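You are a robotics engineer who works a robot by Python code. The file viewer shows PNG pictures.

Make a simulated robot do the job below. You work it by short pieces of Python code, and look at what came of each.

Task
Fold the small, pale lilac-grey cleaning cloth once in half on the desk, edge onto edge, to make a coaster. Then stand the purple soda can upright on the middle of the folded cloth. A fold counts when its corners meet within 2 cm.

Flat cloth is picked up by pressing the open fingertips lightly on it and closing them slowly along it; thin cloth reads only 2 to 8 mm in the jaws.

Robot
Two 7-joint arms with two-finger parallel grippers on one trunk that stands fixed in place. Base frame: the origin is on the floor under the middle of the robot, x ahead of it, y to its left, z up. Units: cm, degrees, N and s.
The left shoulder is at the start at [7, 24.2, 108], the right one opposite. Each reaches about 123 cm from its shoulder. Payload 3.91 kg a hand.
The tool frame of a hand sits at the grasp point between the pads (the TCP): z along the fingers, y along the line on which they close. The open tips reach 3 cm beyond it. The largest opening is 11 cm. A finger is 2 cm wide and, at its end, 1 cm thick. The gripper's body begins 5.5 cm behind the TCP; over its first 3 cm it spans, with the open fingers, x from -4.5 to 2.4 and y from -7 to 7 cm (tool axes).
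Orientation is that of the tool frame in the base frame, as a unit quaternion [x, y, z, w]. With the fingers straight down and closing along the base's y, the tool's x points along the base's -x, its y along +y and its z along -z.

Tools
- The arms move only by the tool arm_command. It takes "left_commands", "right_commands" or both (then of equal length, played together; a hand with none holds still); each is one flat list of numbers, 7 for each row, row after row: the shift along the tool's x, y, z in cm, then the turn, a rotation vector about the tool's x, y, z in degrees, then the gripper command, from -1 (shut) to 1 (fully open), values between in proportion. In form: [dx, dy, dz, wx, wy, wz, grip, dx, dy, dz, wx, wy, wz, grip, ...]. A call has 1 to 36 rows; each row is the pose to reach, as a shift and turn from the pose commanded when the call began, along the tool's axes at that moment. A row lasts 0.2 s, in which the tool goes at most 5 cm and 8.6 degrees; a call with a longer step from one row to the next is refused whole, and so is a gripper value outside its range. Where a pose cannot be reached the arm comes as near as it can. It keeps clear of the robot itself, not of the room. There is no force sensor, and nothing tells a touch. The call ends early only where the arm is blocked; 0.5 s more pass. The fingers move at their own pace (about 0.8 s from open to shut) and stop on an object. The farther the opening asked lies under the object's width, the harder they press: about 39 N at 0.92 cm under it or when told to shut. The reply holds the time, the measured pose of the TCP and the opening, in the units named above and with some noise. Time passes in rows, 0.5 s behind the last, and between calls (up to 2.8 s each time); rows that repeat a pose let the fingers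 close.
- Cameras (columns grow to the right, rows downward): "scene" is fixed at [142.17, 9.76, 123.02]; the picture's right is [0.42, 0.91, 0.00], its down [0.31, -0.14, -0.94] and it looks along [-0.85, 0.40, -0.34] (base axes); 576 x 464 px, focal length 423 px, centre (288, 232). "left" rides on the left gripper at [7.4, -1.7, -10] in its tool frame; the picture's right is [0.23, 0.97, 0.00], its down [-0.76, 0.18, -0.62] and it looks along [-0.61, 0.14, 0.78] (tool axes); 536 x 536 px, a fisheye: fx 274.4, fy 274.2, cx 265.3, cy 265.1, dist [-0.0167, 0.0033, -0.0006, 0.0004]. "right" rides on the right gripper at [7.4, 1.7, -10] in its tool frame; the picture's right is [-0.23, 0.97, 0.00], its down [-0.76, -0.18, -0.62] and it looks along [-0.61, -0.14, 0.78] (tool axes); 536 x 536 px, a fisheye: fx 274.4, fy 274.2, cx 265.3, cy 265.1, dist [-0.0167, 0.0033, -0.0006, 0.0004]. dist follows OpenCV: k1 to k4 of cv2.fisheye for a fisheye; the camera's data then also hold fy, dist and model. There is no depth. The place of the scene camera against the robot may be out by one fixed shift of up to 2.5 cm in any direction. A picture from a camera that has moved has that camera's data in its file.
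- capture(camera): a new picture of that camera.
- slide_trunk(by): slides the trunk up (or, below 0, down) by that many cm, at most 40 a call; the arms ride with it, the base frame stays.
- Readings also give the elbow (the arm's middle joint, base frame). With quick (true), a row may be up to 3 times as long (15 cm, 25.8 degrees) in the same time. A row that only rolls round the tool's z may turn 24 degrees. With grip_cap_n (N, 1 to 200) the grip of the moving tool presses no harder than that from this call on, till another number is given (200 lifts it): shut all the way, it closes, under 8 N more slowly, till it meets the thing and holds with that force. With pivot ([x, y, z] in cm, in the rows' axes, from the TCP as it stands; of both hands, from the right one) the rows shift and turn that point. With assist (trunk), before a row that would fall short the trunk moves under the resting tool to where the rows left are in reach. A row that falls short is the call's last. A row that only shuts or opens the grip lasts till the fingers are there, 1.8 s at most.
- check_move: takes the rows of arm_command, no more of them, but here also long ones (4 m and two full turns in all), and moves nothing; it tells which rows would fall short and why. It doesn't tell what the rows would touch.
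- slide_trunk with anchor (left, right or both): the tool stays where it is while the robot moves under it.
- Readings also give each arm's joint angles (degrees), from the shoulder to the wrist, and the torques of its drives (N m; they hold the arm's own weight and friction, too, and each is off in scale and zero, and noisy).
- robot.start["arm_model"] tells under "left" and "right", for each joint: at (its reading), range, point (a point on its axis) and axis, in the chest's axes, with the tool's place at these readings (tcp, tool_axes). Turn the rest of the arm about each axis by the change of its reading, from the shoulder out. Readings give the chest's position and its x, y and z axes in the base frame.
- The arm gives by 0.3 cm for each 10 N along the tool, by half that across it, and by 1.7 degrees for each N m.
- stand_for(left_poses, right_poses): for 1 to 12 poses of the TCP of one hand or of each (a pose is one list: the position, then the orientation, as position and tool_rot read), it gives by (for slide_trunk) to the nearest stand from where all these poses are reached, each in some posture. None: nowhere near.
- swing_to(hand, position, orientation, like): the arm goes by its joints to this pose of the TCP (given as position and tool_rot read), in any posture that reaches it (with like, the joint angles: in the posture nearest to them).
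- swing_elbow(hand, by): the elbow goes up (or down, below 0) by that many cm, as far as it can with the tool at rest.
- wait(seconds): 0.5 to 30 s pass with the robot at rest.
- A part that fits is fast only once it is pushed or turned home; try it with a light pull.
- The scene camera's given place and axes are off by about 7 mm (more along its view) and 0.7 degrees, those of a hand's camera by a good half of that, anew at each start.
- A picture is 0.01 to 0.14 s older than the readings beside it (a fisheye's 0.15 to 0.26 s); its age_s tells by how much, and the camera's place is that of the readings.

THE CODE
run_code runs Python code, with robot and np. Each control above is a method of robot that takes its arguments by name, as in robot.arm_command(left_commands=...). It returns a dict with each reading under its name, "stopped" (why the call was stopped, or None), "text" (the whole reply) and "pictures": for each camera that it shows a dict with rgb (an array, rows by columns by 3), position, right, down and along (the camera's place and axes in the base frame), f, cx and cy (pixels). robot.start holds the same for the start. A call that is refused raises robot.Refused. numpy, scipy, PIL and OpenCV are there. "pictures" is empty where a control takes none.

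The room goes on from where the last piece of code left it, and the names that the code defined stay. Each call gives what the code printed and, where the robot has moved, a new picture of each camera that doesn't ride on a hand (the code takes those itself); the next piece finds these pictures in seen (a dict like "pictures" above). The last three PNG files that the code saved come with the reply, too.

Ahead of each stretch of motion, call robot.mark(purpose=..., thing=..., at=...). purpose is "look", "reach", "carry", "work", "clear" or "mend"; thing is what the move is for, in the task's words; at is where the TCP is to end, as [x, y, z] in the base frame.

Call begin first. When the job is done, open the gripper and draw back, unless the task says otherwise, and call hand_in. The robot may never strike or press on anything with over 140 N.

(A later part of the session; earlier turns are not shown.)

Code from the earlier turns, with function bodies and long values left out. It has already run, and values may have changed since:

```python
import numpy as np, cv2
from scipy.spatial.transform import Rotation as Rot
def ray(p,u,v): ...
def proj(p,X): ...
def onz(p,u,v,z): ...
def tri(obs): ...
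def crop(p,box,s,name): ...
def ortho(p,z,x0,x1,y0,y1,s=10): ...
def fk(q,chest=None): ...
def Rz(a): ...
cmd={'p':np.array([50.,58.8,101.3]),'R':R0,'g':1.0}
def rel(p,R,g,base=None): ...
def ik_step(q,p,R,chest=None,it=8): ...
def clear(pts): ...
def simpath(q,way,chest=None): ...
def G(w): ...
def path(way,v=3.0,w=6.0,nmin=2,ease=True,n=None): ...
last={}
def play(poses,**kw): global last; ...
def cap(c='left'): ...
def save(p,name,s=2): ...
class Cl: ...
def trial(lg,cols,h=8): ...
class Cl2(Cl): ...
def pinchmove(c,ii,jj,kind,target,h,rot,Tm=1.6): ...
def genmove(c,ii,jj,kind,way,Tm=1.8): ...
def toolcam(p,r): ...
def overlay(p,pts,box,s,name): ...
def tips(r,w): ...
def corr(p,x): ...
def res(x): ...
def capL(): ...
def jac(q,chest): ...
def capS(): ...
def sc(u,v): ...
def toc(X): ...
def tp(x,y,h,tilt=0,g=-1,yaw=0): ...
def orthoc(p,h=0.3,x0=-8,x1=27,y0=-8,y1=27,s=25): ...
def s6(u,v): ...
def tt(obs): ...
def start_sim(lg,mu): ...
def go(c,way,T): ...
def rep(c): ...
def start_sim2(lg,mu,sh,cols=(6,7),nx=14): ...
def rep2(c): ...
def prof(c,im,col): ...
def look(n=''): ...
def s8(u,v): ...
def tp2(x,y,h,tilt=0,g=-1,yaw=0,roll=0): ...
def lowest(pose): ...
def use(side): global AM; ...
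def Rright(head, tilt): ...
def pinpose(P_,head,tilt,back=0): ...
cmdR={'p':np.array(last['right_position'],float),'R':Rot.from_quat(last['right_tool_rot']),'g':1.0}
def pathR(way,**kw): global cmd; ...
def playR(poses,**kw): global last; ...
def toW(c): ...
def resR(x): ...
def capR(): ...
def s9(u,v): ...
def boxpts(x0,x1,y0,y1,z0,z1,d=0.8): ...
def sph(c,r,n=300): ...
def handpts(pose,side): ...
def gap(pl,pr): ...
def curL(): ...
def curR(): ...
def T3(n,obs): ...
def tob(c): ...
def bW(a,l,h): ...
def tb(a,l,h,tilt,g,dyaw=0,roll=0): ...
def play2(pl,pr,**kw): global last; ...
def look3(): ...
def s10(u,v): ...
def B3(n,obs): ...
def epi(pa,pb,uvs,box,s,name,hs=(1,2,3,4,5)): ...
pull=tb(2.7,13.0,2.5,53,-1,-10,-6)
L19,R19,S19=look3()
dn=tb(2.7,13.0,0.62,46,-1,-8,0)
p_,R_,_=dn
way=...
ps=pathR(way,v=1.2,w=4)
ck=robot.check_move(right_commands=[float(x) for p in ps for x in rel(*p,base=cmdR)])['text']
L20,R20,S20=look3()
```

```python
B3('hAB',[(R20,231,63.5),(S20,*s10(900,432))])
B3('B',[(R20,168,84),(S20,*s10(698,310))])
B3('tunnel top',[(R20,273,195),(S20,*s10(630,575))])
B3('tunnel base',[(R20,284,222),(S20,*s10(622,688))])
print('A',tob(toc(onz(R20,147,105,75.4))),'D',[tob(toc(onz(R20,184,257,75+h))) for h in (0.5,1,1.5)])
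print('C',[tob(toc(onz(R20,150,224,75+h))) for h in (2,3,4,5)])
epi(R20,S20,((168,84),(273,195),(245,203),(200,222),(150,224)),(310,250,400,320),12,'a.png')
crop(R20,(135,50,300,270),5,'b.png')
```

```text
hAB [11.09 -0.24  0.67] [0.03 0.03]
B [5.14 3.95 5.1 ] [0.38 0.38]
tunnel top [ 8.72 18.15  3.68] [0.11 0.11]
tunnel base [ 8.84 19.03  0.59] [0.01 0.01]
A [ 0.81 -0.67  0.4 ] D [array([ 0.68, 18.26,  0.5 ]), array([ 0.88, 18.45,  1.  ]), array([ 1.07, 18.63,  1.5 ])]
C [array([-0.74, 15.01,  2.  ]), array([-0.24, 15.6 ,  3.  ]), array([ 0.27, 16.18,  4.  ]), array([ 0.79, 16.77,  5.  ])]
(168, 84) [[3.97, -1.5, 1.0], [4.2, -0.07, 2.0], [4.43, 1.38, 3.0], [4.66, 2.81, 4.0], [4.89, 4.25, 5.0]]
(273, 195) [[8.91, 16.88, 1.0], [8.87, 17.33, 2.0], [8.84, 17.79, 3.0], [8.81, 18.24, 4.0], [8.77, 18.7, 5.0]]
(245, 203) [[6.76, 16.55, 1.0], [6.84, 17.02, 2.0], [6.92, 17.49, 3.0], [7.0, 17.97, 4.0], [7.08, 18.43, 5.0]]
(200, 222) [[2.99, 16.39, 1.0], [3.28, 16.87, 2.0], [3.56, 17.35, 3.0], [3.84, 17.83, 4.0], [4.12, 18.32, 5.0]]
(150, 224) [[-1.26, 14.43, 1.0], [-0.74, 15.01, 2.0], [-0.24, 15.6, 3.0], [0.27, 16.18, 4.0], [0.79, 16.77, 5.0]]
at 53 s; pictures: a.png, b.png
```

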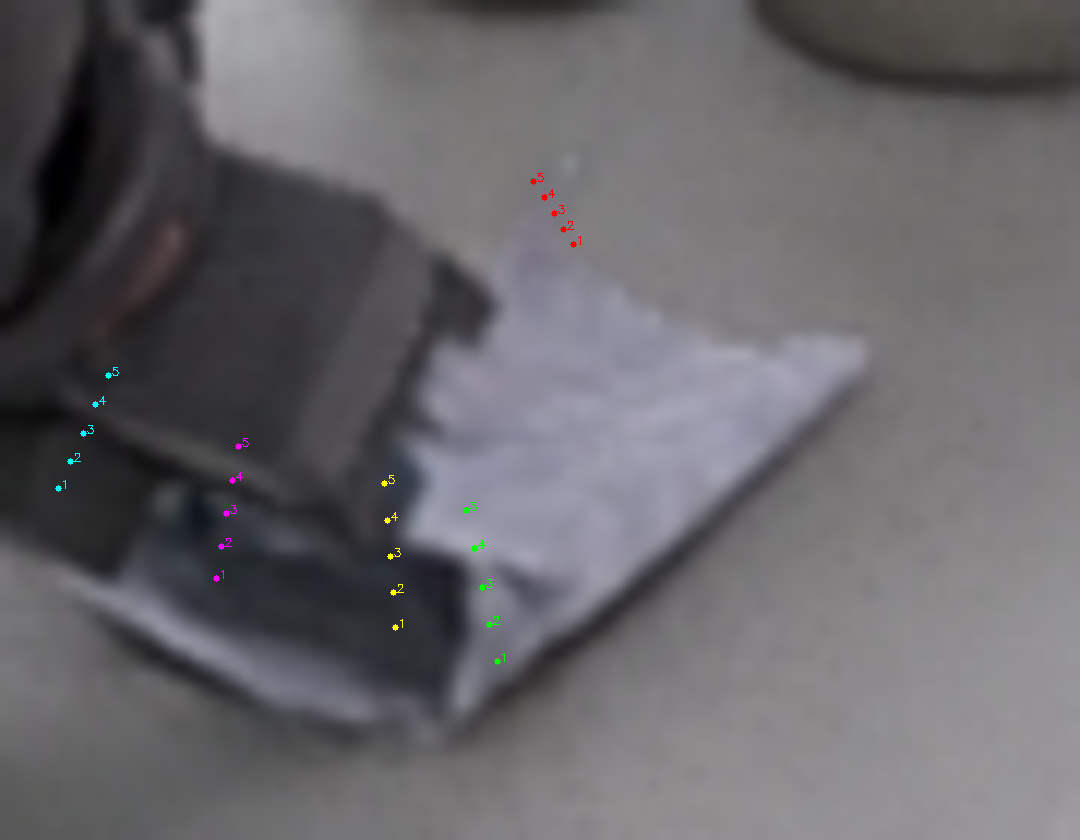

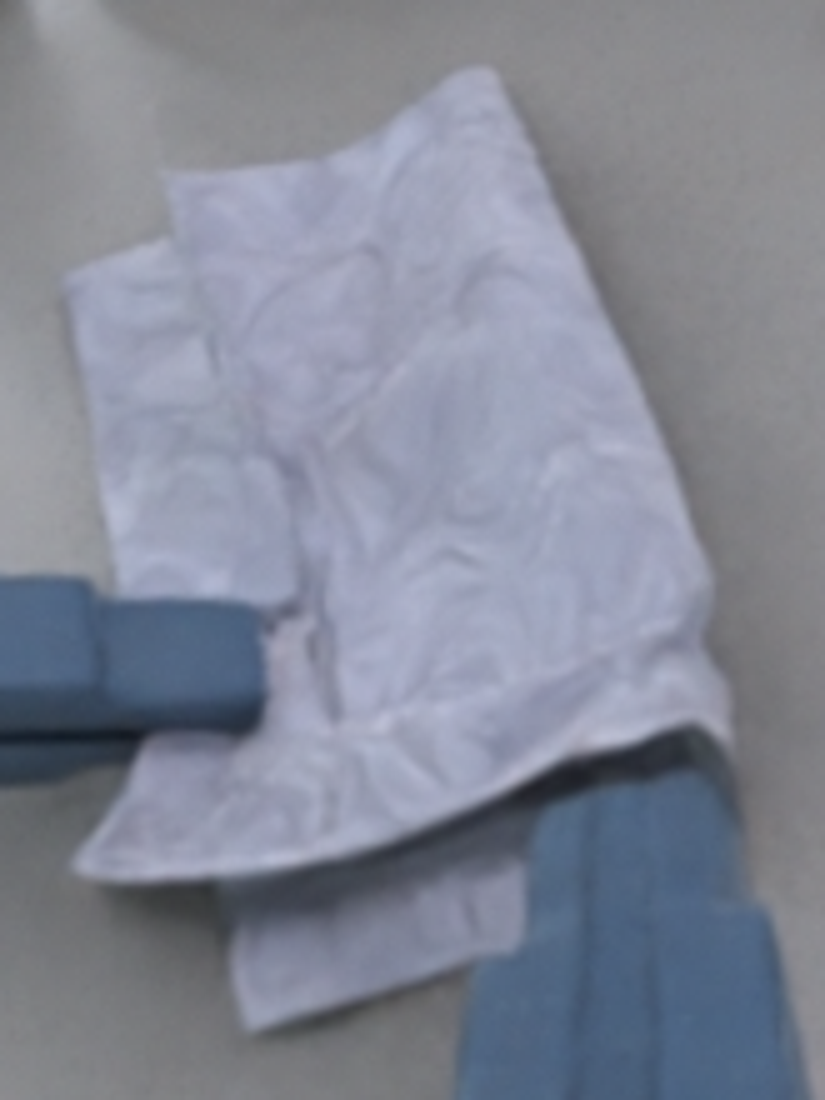

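```python
way=[pinpose(bW(7.8,18.6,4.9),114,46),pinpose(bW(8.0,17.0,3.7),115,45),pinpose(bW(8.7,17.3,1.4),116,45),pinpose(bW(9.2,17.4,-0.22),116,45)]
ps=pathR(way,v=1.1,w=4)
ck=robot.check_move(right_commands=[float(x) for p in ps for x in rel(*p,base=cmdR)])['text'];print(ck,[gap(curL(),a)[0][0] for a in ps])
if 'every row is in reach' in ck:
    robot.mark(purpose='work',thing='cleaning cloth (press the fold flat)',at=[float(k) for k in ps[-1][0]])
    r=playR(ps)
    L21,R21,S21=look3()
```

```text
every row is in reach [7.3, 6.5, 5.6, 4.6, 3.7, 3.6, 4.0, 4.3, 4.7, 4.8]
stopped None t 55.6 pos [73.57, 55.62, 77.96] err [ 0.07 -0.04  0.39] rot err [0.  0.  0.2] w 0.0
 elbow [53.95, -0.35, 95.46] q [74.5, -22.1, -83.1, 43.0, 109.7, -62.0, 117.4] tau [51.12, -10.68, 15.52, 4.26, 0.3, 0.08, -0.05] chest [0.96, 0.78, 107.88] left [62.97, 55.37, 78.09] 0.19
at 56 s; pictures: scene, a.png, b.png, c.png
```

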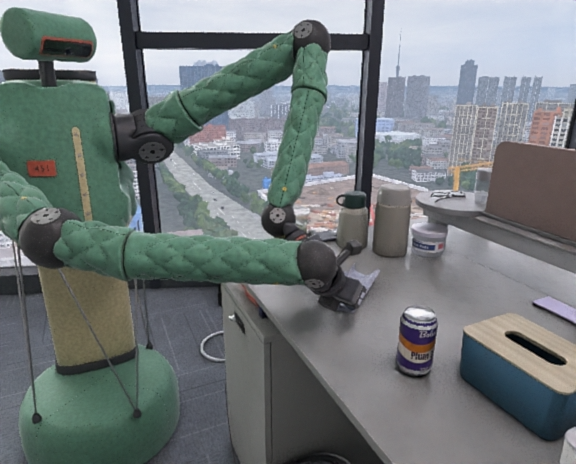

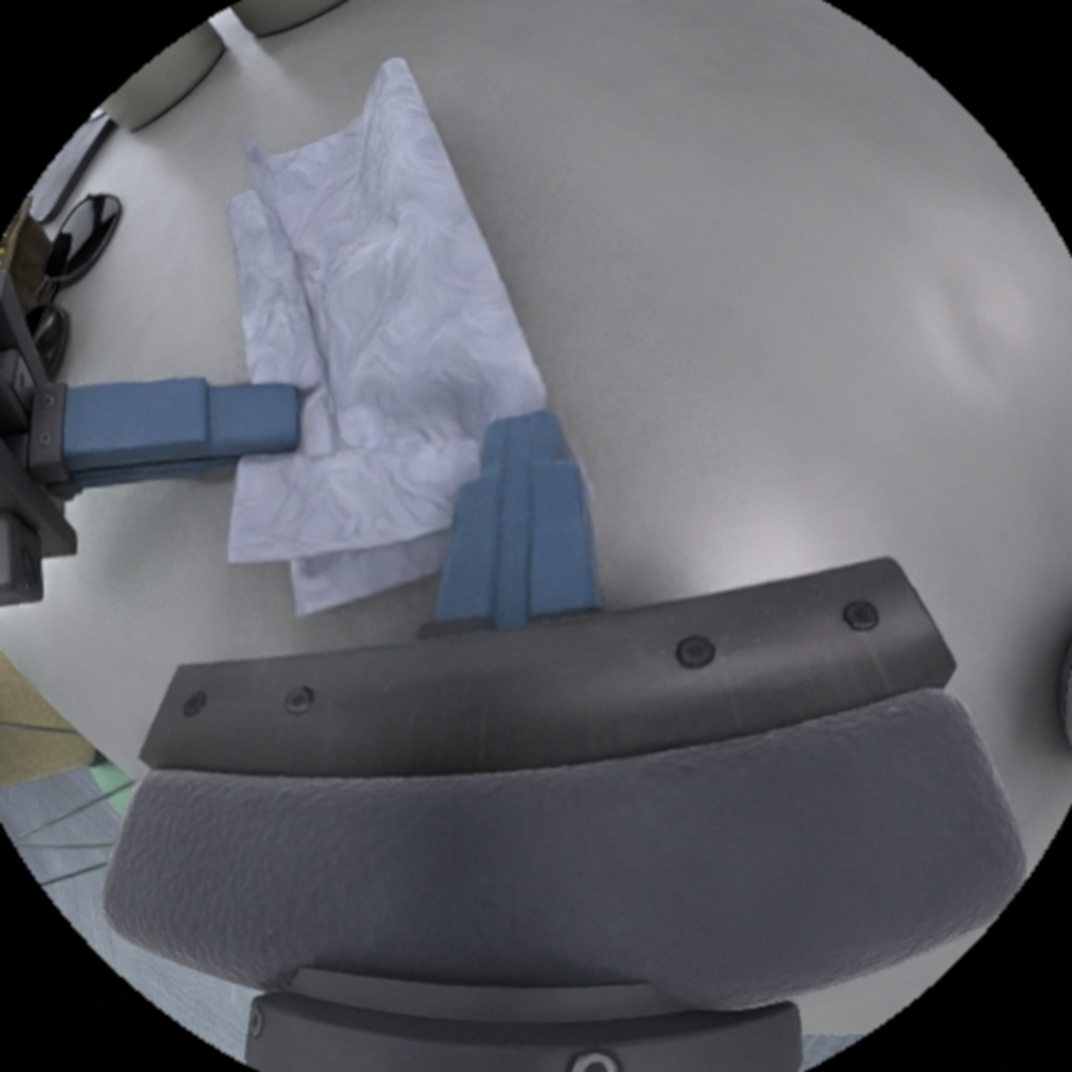

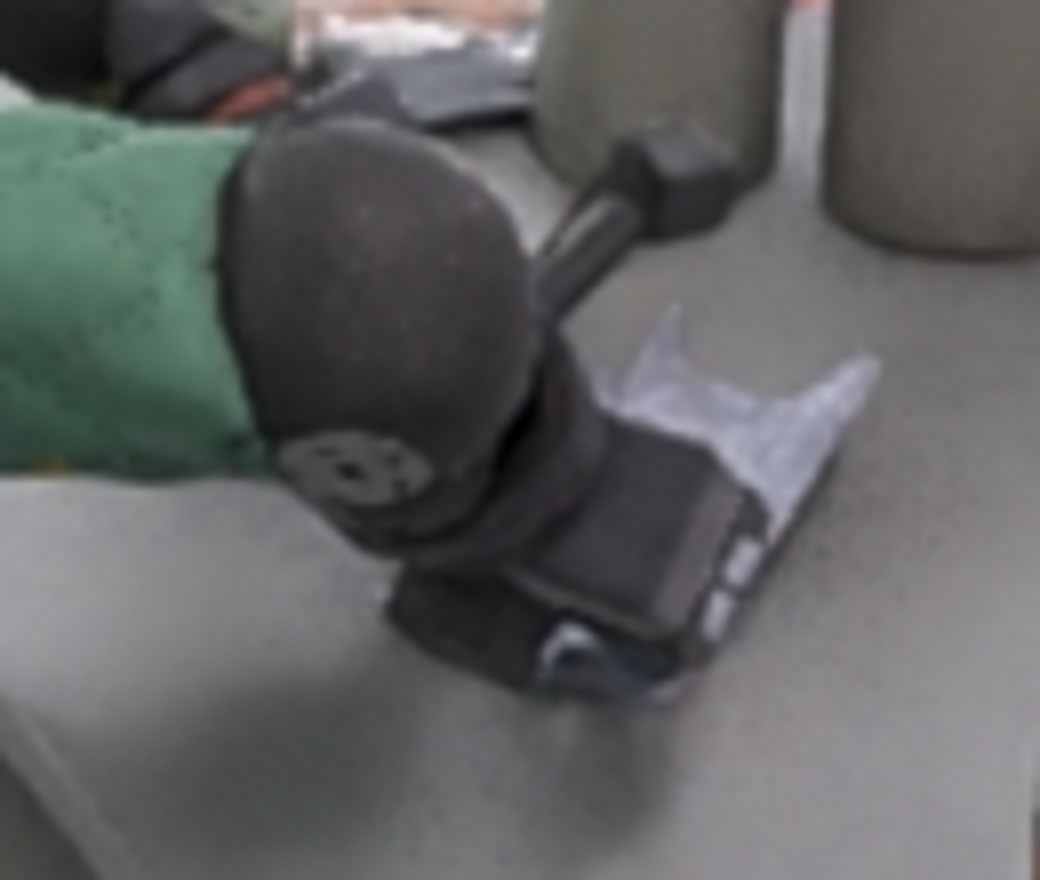

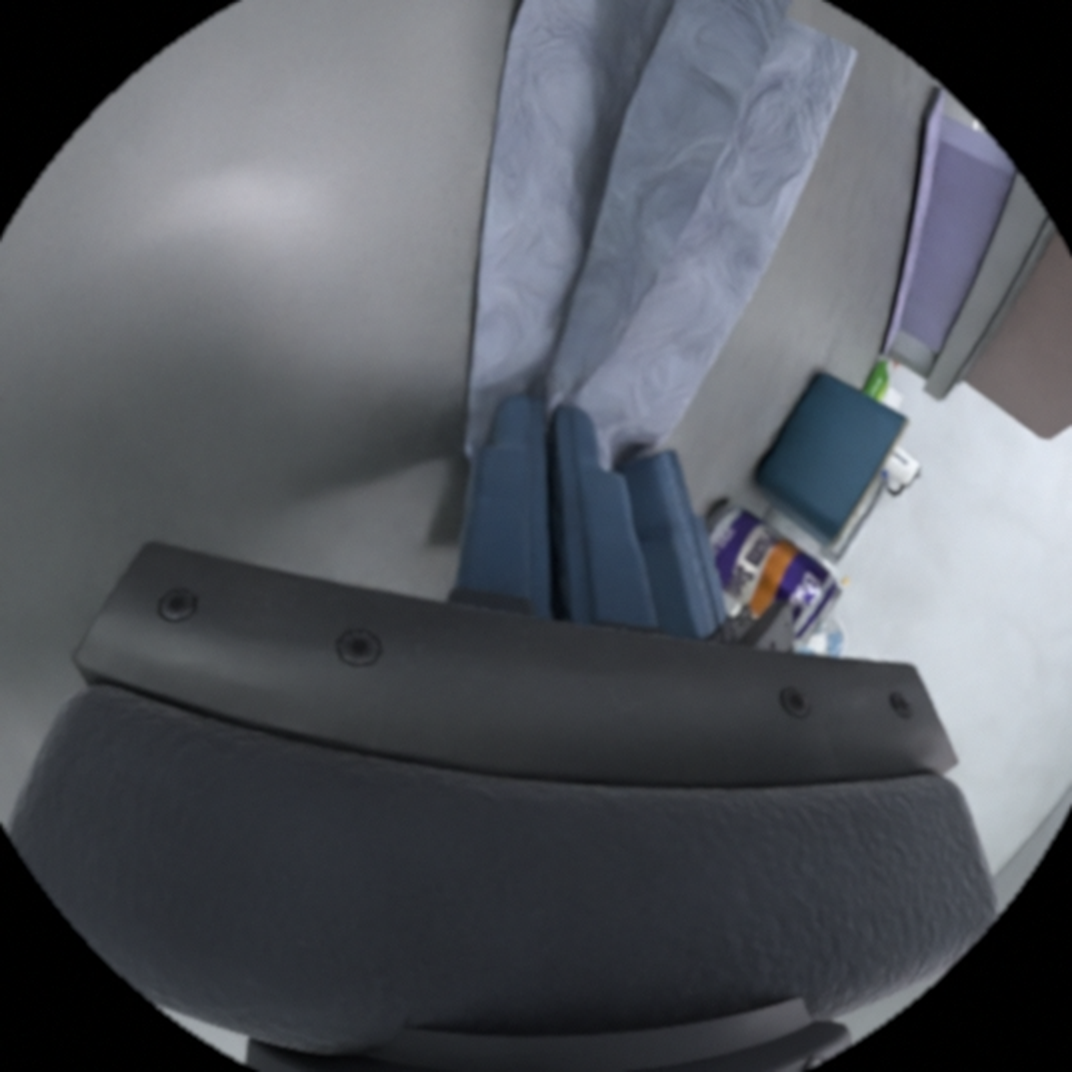

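```python
w1=tb(3.1,13.0,1.55,46,G(1.5),-8,0)
w2=tb(0.3,13.0,2.3,42,G(1.5),-6,0)
w3=tb(-0.3,11.0,6.5,25,G(1.5),0,0)
simpath(last['left_joint angles'],[(p.round(1).tolist(),R) for p,R,g in (w1,w2,w3)])
robot.mark(purpose='clear',thing='cleaning cloth',at=[float(k) for k in w3[0]])
ps=path([w1],n=2,ease=False)
sv=dict(cmd);cmd.update(p=w1[0],R=w1[1],g=w1[2]);ps2=path([w2,w3],v=1.4,w=5);cmd.update(sv)
print([round(lowest(p),1) for p in ps+ps2])
r=play(ps+[w1]+ps2)
L22,R22,S22=look3()
```

```text
[63.5, 55.7, 78.6] [-36. 130.  -8. 127.  20. -47.  45.] elbow [ 30.  66. 134.] {'big': 29.7, 'green': 26.3, 'straw': 14.4, 'cup': 15.6}
[61.4, 54.0, 79.5] [-34. 133.  -9. 129.  26. -46.  45.] elbow [ 30.  64. 136.] {'big': 31.9, 'green': 28.4, 'straw': 15.8, 'cup': 16.8}
[60.4, 55.5, 84.2] [-30. 152. -19. 126.  57. -17.  34.] elbow [ 34.  51. 147.] {'big': 32.8, 'green': 31.2, 'straw': 22.0, 'cup': 22.1}
[np.float64(2.0), np.float64(2.4), np.float64(2.7), np.float64(3.2), np.float64(3.9), np.float64(5.2), np.float64(6.7), np.float64(8.4), np.float64(10.0), np.float64(11.2)]
stopped None t 58.5 pos [60.24, 55.38, 84.52] err [-0.18 -0.15  0.3 ] rot err [ 0.1  0.2 -0. ] w 1.48
 elbow [25.73, 60.76, 142.9] q [-23.1, 138.3, -13.3, 127.2, 66.9, -32.1, 16.4] tau [23.95, 29.28, 9.49, -3.56, -0.51, -0.32, 0.6] chest [0.92, 0.75, 107.93]
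at 59 s; pictures: scene, a.png, b.png, c.png
```

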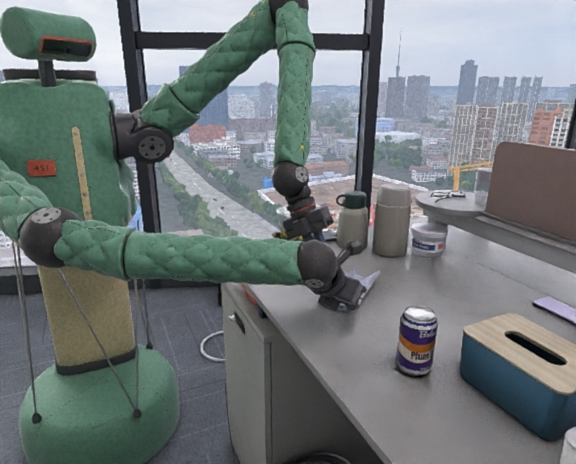

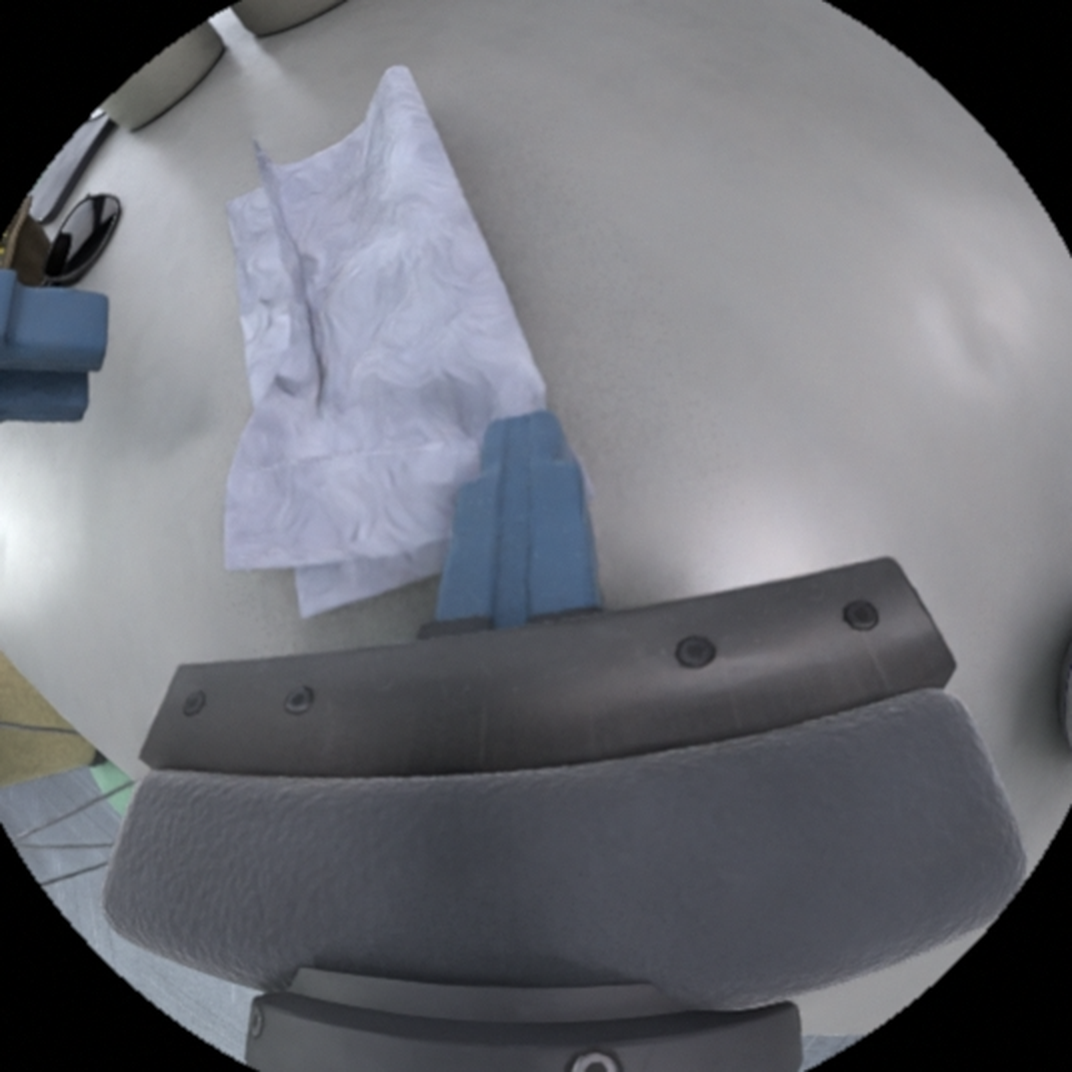

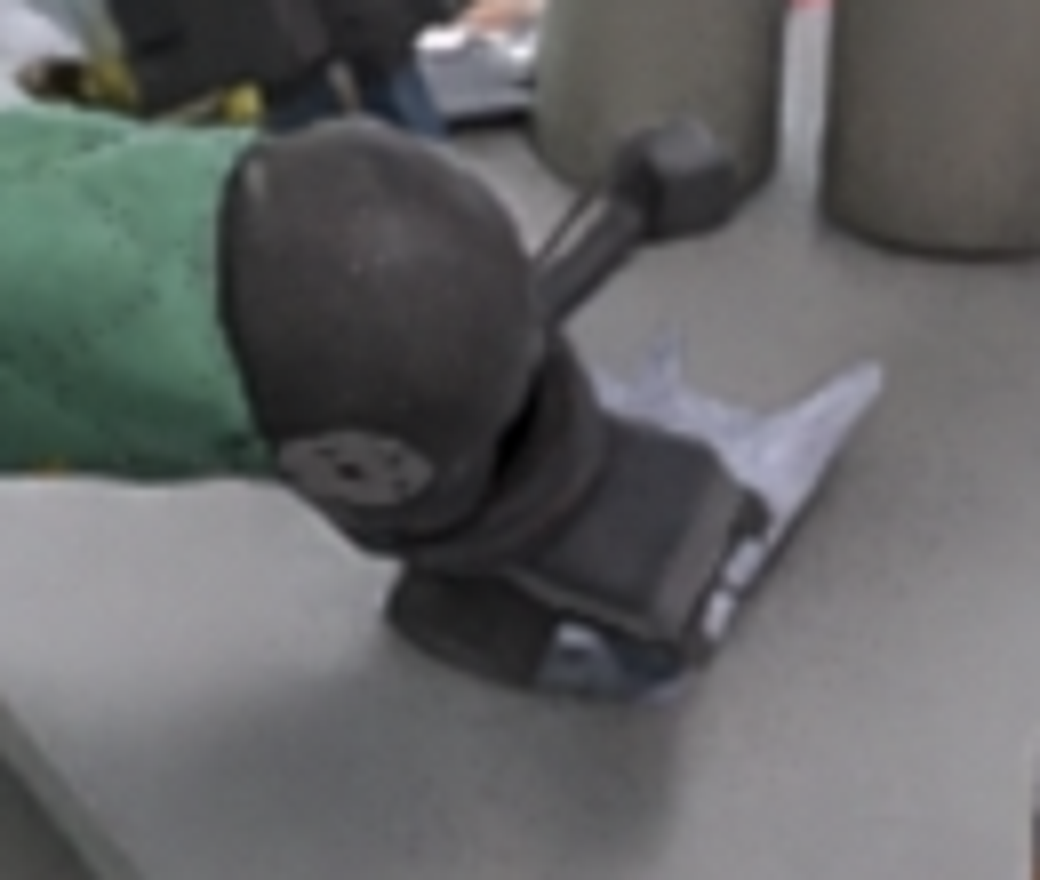

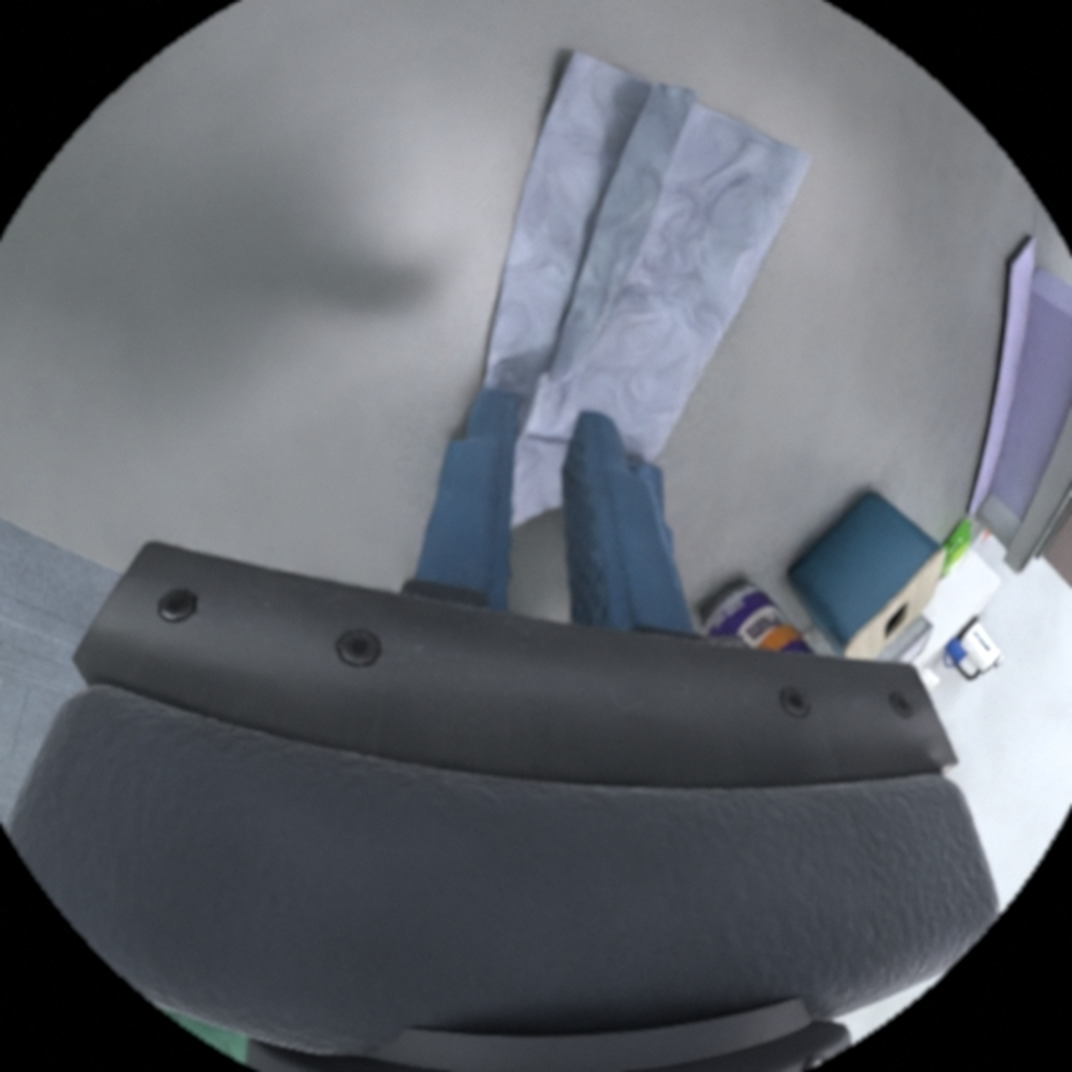

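```python
B3('A',[(L22,286,25),(R22,112.7,101.5)])
B3('B',[(L22,347,44),(R22,128,69)])
B3('flapbase',[(L22,326,42),(R22,133,88)])
B3('hAB',[(L22,405,78),(R22,200,33),(S22,*s10(880,362))])
B3('valley',[(L22,372,62),(R22,180,63)])
B3('edge at old grip',[(L22,263,217),(R22,119,233)])
B3('edge kink',[(L22,271,187),(R22,139,190)])
print('C',[tob(toc(onz(R22,112,284,75+h))) for h in (1,2,3,4)],'D',[tob(toc(onz(R22,151,308,75+h))) for h in (0.5,1,1.5)])
epi(R22,L22,((112,284),(151,308),(119,233),(160,200),(155,150)),(230,10,420,290),5,'a.png',hs=(0.5,1,2,3,4))
crop(R22,(100,20,310,320),4,'b.png')
```

```text
A [0.7  0.03 0.66] [0. 0.]
B [3.88 0.28 3.05] [0.02 0.02]
flapbase [3.35 0.48 1.25] [0.23 0.23]
hAB [10.32  0.3   3.02] [0.07 0.09 0.15]
valley [7.89 0.29 1.11] [0.28 0.28]
edge at old grip [ 1.49 13.98  2.51] [0.37 0.37]
edge kink [ 2.53 11.63  1.42] [0.18 0.18]
C [array([-1.36, 16.5 ,  1.  ]), array([-0.54, 16.82,  2.  ]), array([ 0.27, 17.15,  3.  ]), array([ 1.1 , 17.48,  4.  ])] D [array([ 0.91, 18.86,  0.5 ]), array([ 1.23, 18.94,  1.  ]), array([ 1.55, 19.01,  1.5 ])]
(112, 284) [[-1.77, 16.33, 0.5], [-1.36, 16.5, 1.0], [-0.54, 16.82, 2.0], [0.27, 17.15, 3.0], [1.1, 17.48, 4.0]]
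(151, 308) [[0.91, 18.86, 0.5], [1.23, 18.94, 1.0], [1.86, 19.09, 2.0], [2.5, 19.25, 3.0], [3.14, 19.41, 4.0]]
(119, 233) [[-0.2, 13.15, 0.5], [0.16, 13.42, 1.0], [0.87, 13.97, 2.0], [1.58, 14.51, 3.0], [2.29, 15.06, 4.0]]
(160, 200) [[3.56, 12.41, 0.5], [3.79, 12.7, 1.0], [4.24, 13.3, 2.0], [4.7, 13.89, 3.0], [5.16, 14.49, 4.0]]
(155, 150) [[3.99, 8.31, 0.5], [4.2, 8.74, 1.0], [4.63, 9.63, 2.0], [5.06, 10.49, 3.0], [5.49, 11.37, 4.0]]
at 59 s; pictures: a.png, b.png
```

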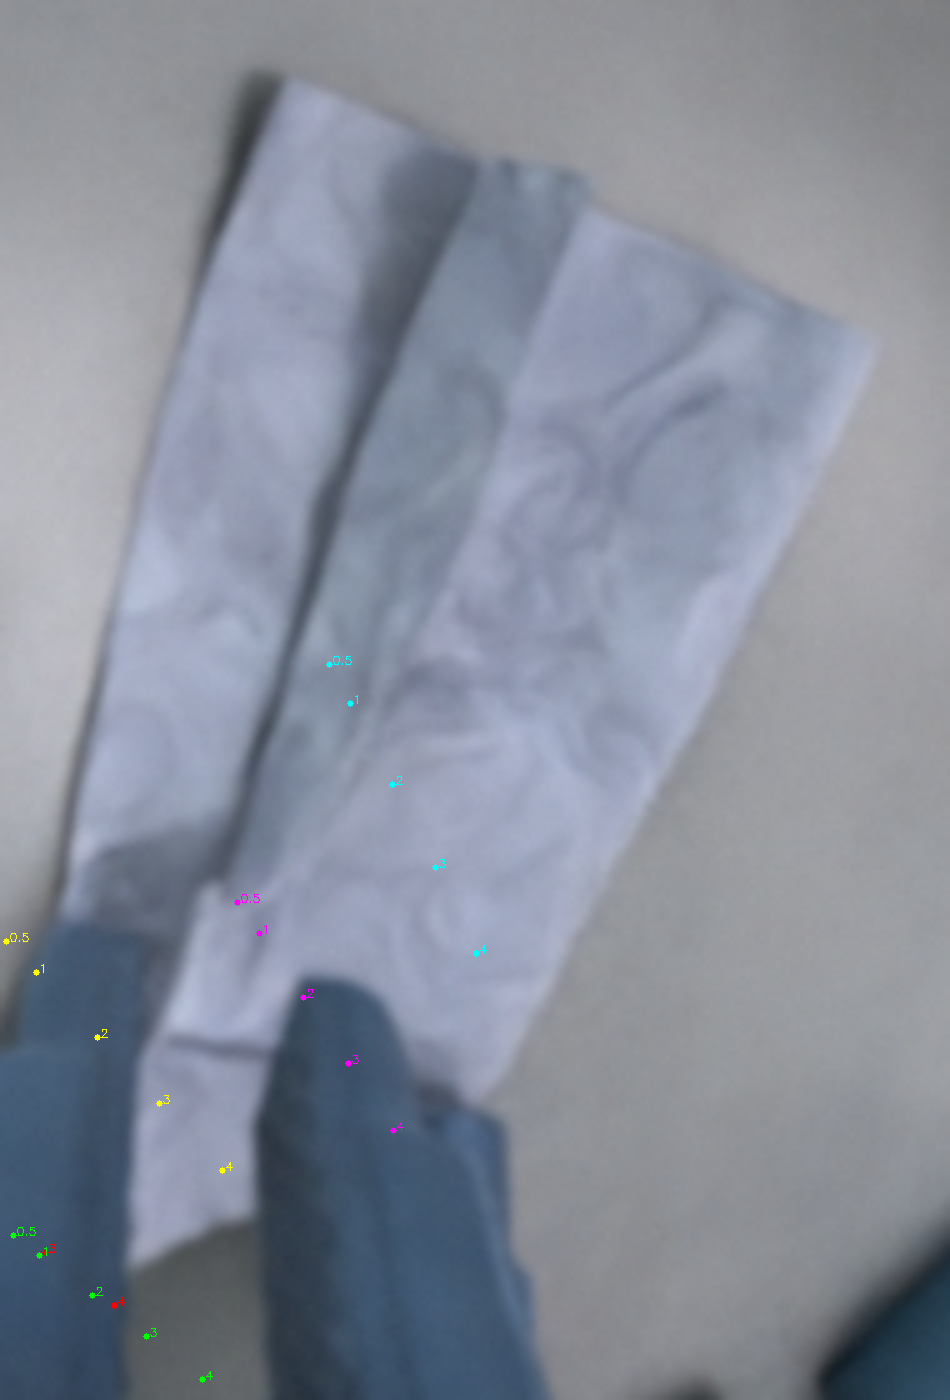

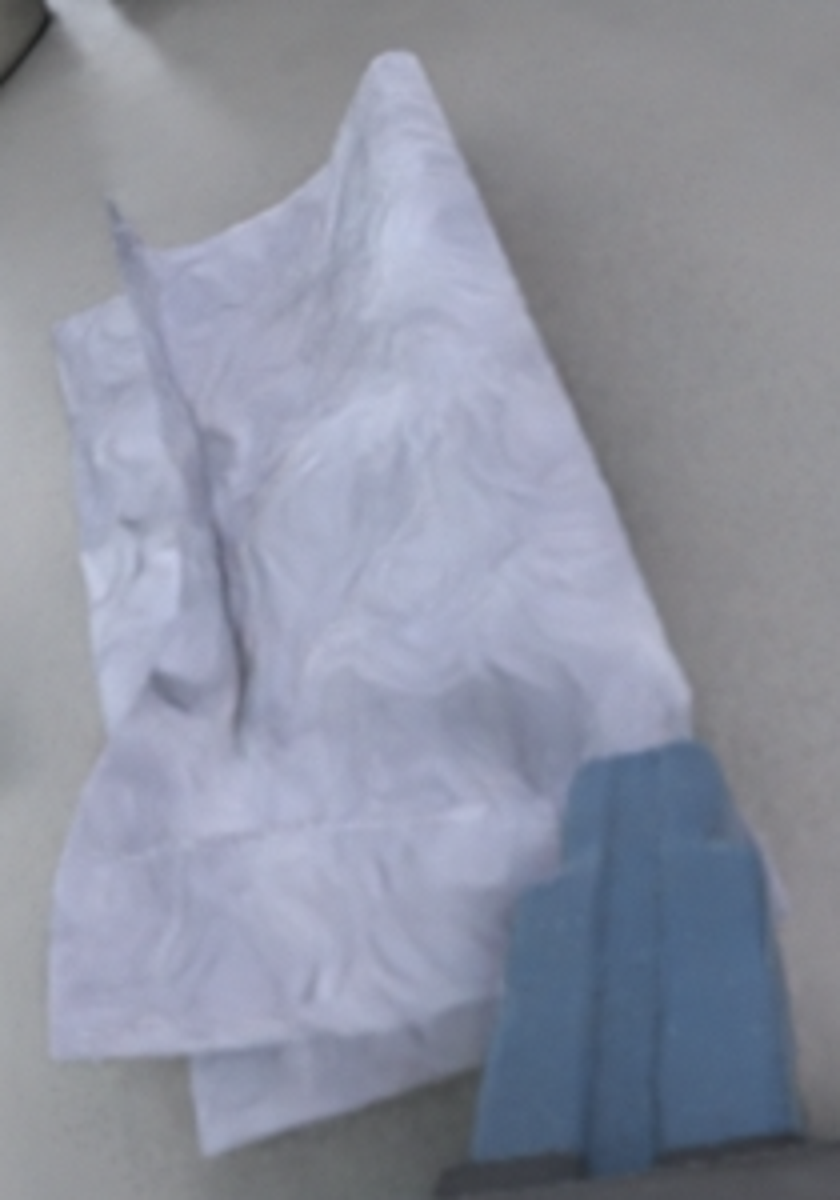

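```python
def smooth(l,a=5.85,wmax=7.0,dy=-1):
    return [tb(a,l,h-0.27,0,G(w),dy) for w,h in ((1.2,2.05),(2.6,1.9),(4.0,1.7),(5.3,1.4),(6.4,0.95),(wmax,0.5),(wmax,0.12))]
way=[tb(3.5,6.0,6.0,10,G(0.5),-1),tb(5.85,2.6,4.2,0,-1,-1),tb(5.85,2.5,1.9,0,-1,-1)]
simpath(last['left_joint angles'],[(p.round(1).tolist(),R) for p,R,g in way])
ps=path(way,v=1.8,w=5)+smooth(2.5)
ck=robot.check_move(left_commands=[float(x) for p in ps for x in rel(*p)])['text'];print(ck,min(gap(a,curR())[0] for a in ps))
if 'every row is in reach' in ck:
    robot.mark(purpose='work',thing='cleaning cloth (smooth it flat)',at=[float(k) for k in ps[-1][0]])
    r=play(ps)
    L23,R23,S23=look3()
```

```text
[61.0, 62.3, 84.0] [-24. 133. -15. 114. 108. -34. -30.] elbow [ 25.  65. 140.] {'big': 25.3, 'green': 26.1, 'straw': 21.1, 'cup': 24.4}
[61.2, 66.7, 82.2] [-25. 125. -11. 105. 119. -47. -45.] elbow [ 23.  69. 134.] {'big': 20.3, 'green': 22.6, 'straw': 21.2, 'cup': 25.4}
[61.2, 66.8, 79.9] [-28. 124. -10. 105. 118. -45. -45.] elbow [ 24.  69. 133.] {'big': 19.2, 'green': 21.3, 'straw': 20.2, 'cup': 24.0}
every row is in reach (8.1, 'body', 'cam')
stopped None t 62.4 pos [61.06, 66.59, 78.16] err [-0.11 -0.2   0.31] rot err [0.1 0.1 0.1] w 7.01
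 elbow [22.05, 71.27, 130.32] q [-26.4, 120.2, -8.9, 106.3, 111.0, -48.3, -40.3] tau [21.48, 36.36, 15.3, -3.81, -0.08, 0.25, 0.26] chest [0.93, 0.72, 107.82]
at 62 s; pictures: scene, a.png, b.png, c.png
```

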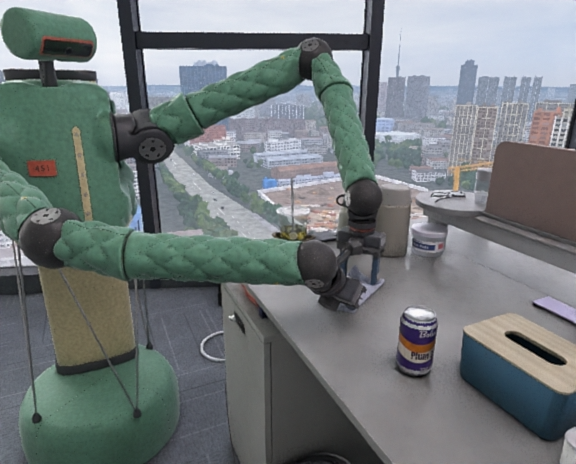

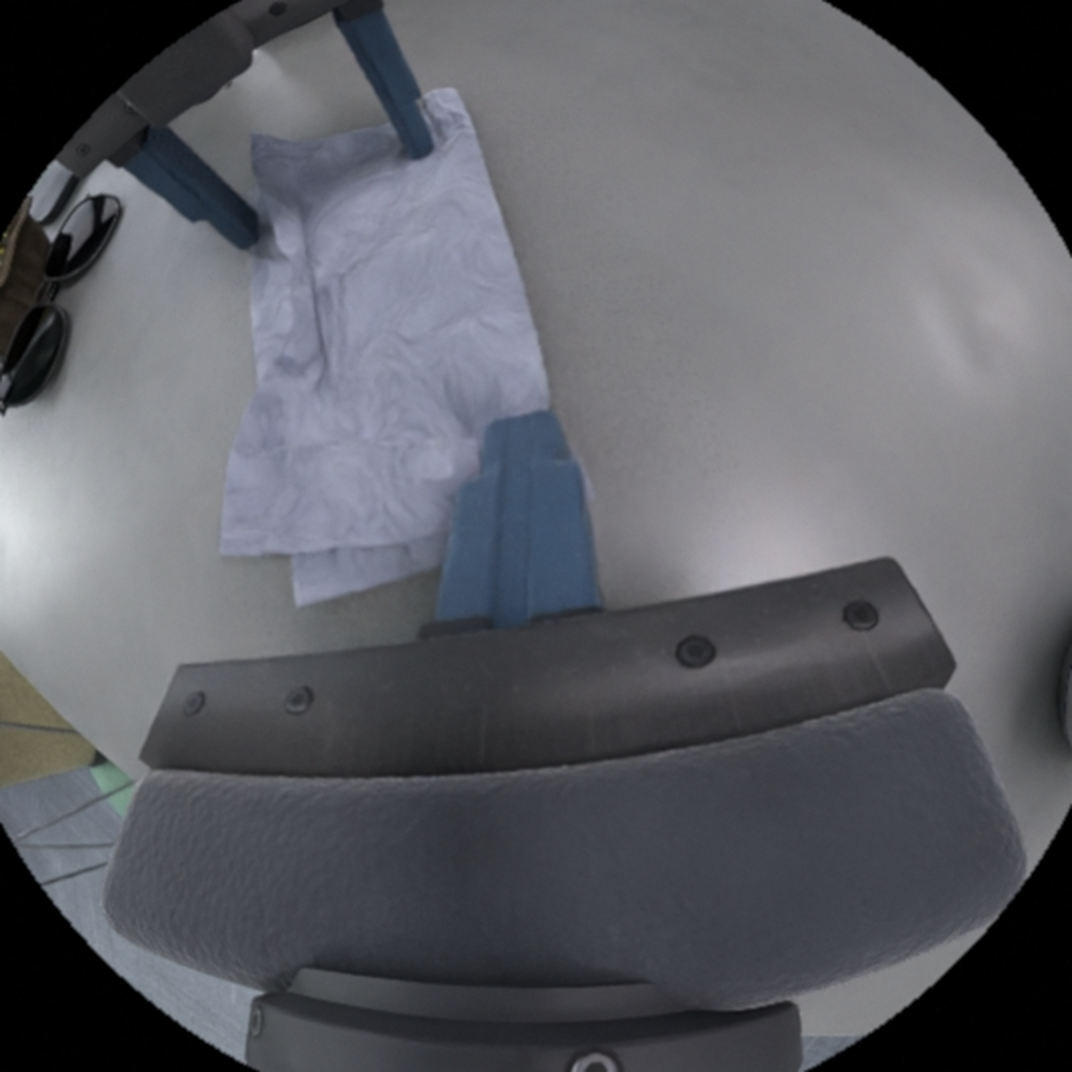

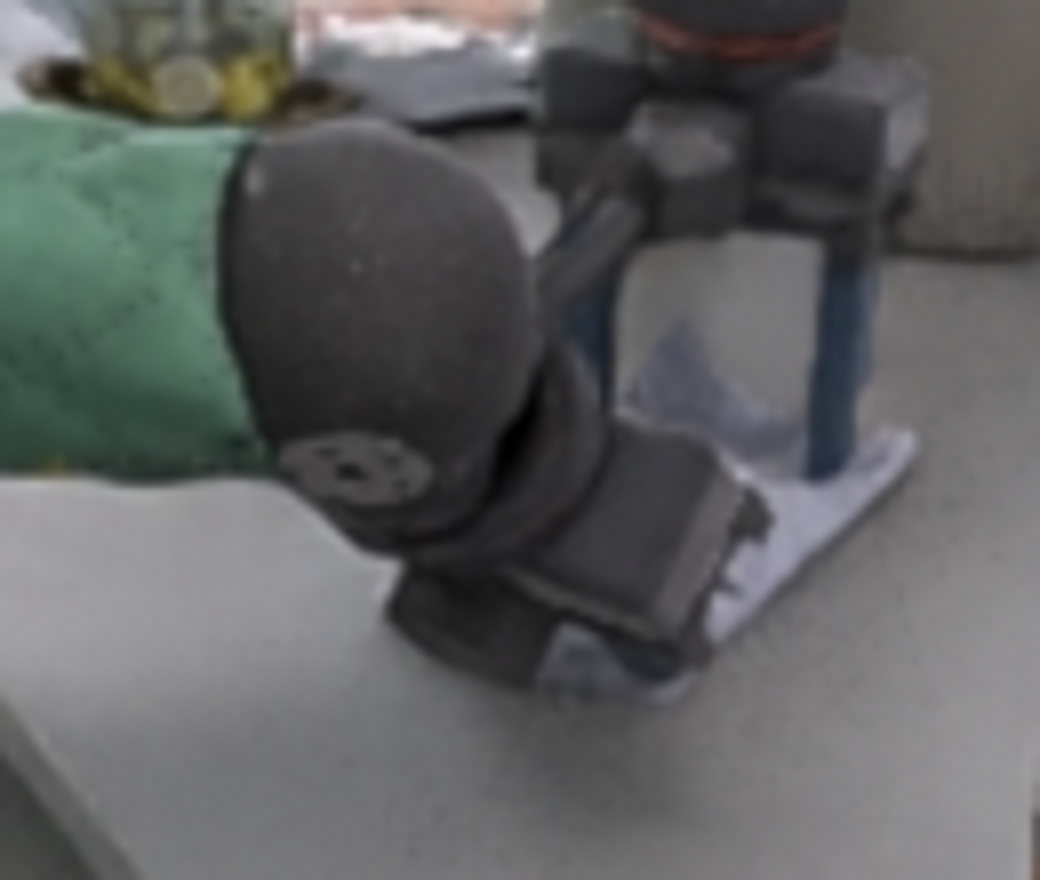

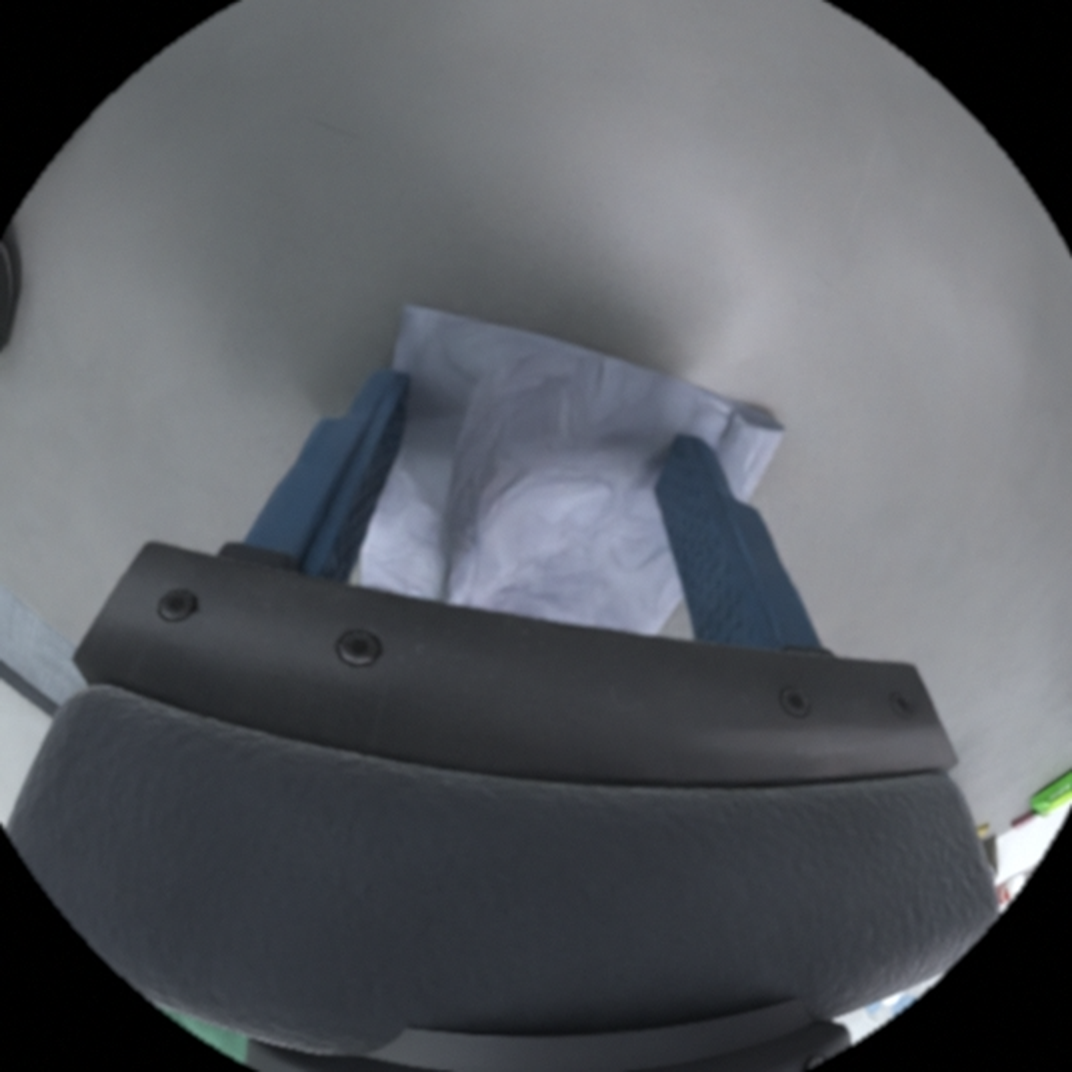

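```python
B3('corner',[(L23,203.5,152.5),(R23,125.5,66.5),(S23,*s10(685,318))])
B3('hAB',[(L23,392,214),(R23,228,45),(S23,*s10(915,435))])
B3('hAB2',[(L23,368,201),(R23,213,47)])
crop(L23,(165,135,405,325),5,'a.png');crop(R23,(100,30,290,220),6,'b.png');crop(S23,(335,255,395,305),16,'c.png')
Rm=Rot.from_quat(last['left_tool_rot']);pm=np.array(last['left_position'])
print([tob(toc(pm+Rm.apply([x,y,3]))).tolist() for x in (-.95,.95) for y in (-3.6,3.6)])
```

```text
corner [ 2.96 -1.23  2.63] [0.79 0.41 0.38]
hAB [11.87  0.47  0.84] [0.06 0.2  0.2 ]
hAB2 [10.56  0.11  0.69] [0.26 0.26]
[[2.03, 3.48, 0.16], [9.22, 3.59, 0.16], [2.06, 1.57, 0.16], [9.26, 1.69, 0.16]]
at 62 s; pictures: a.png, b.png, c.png
```

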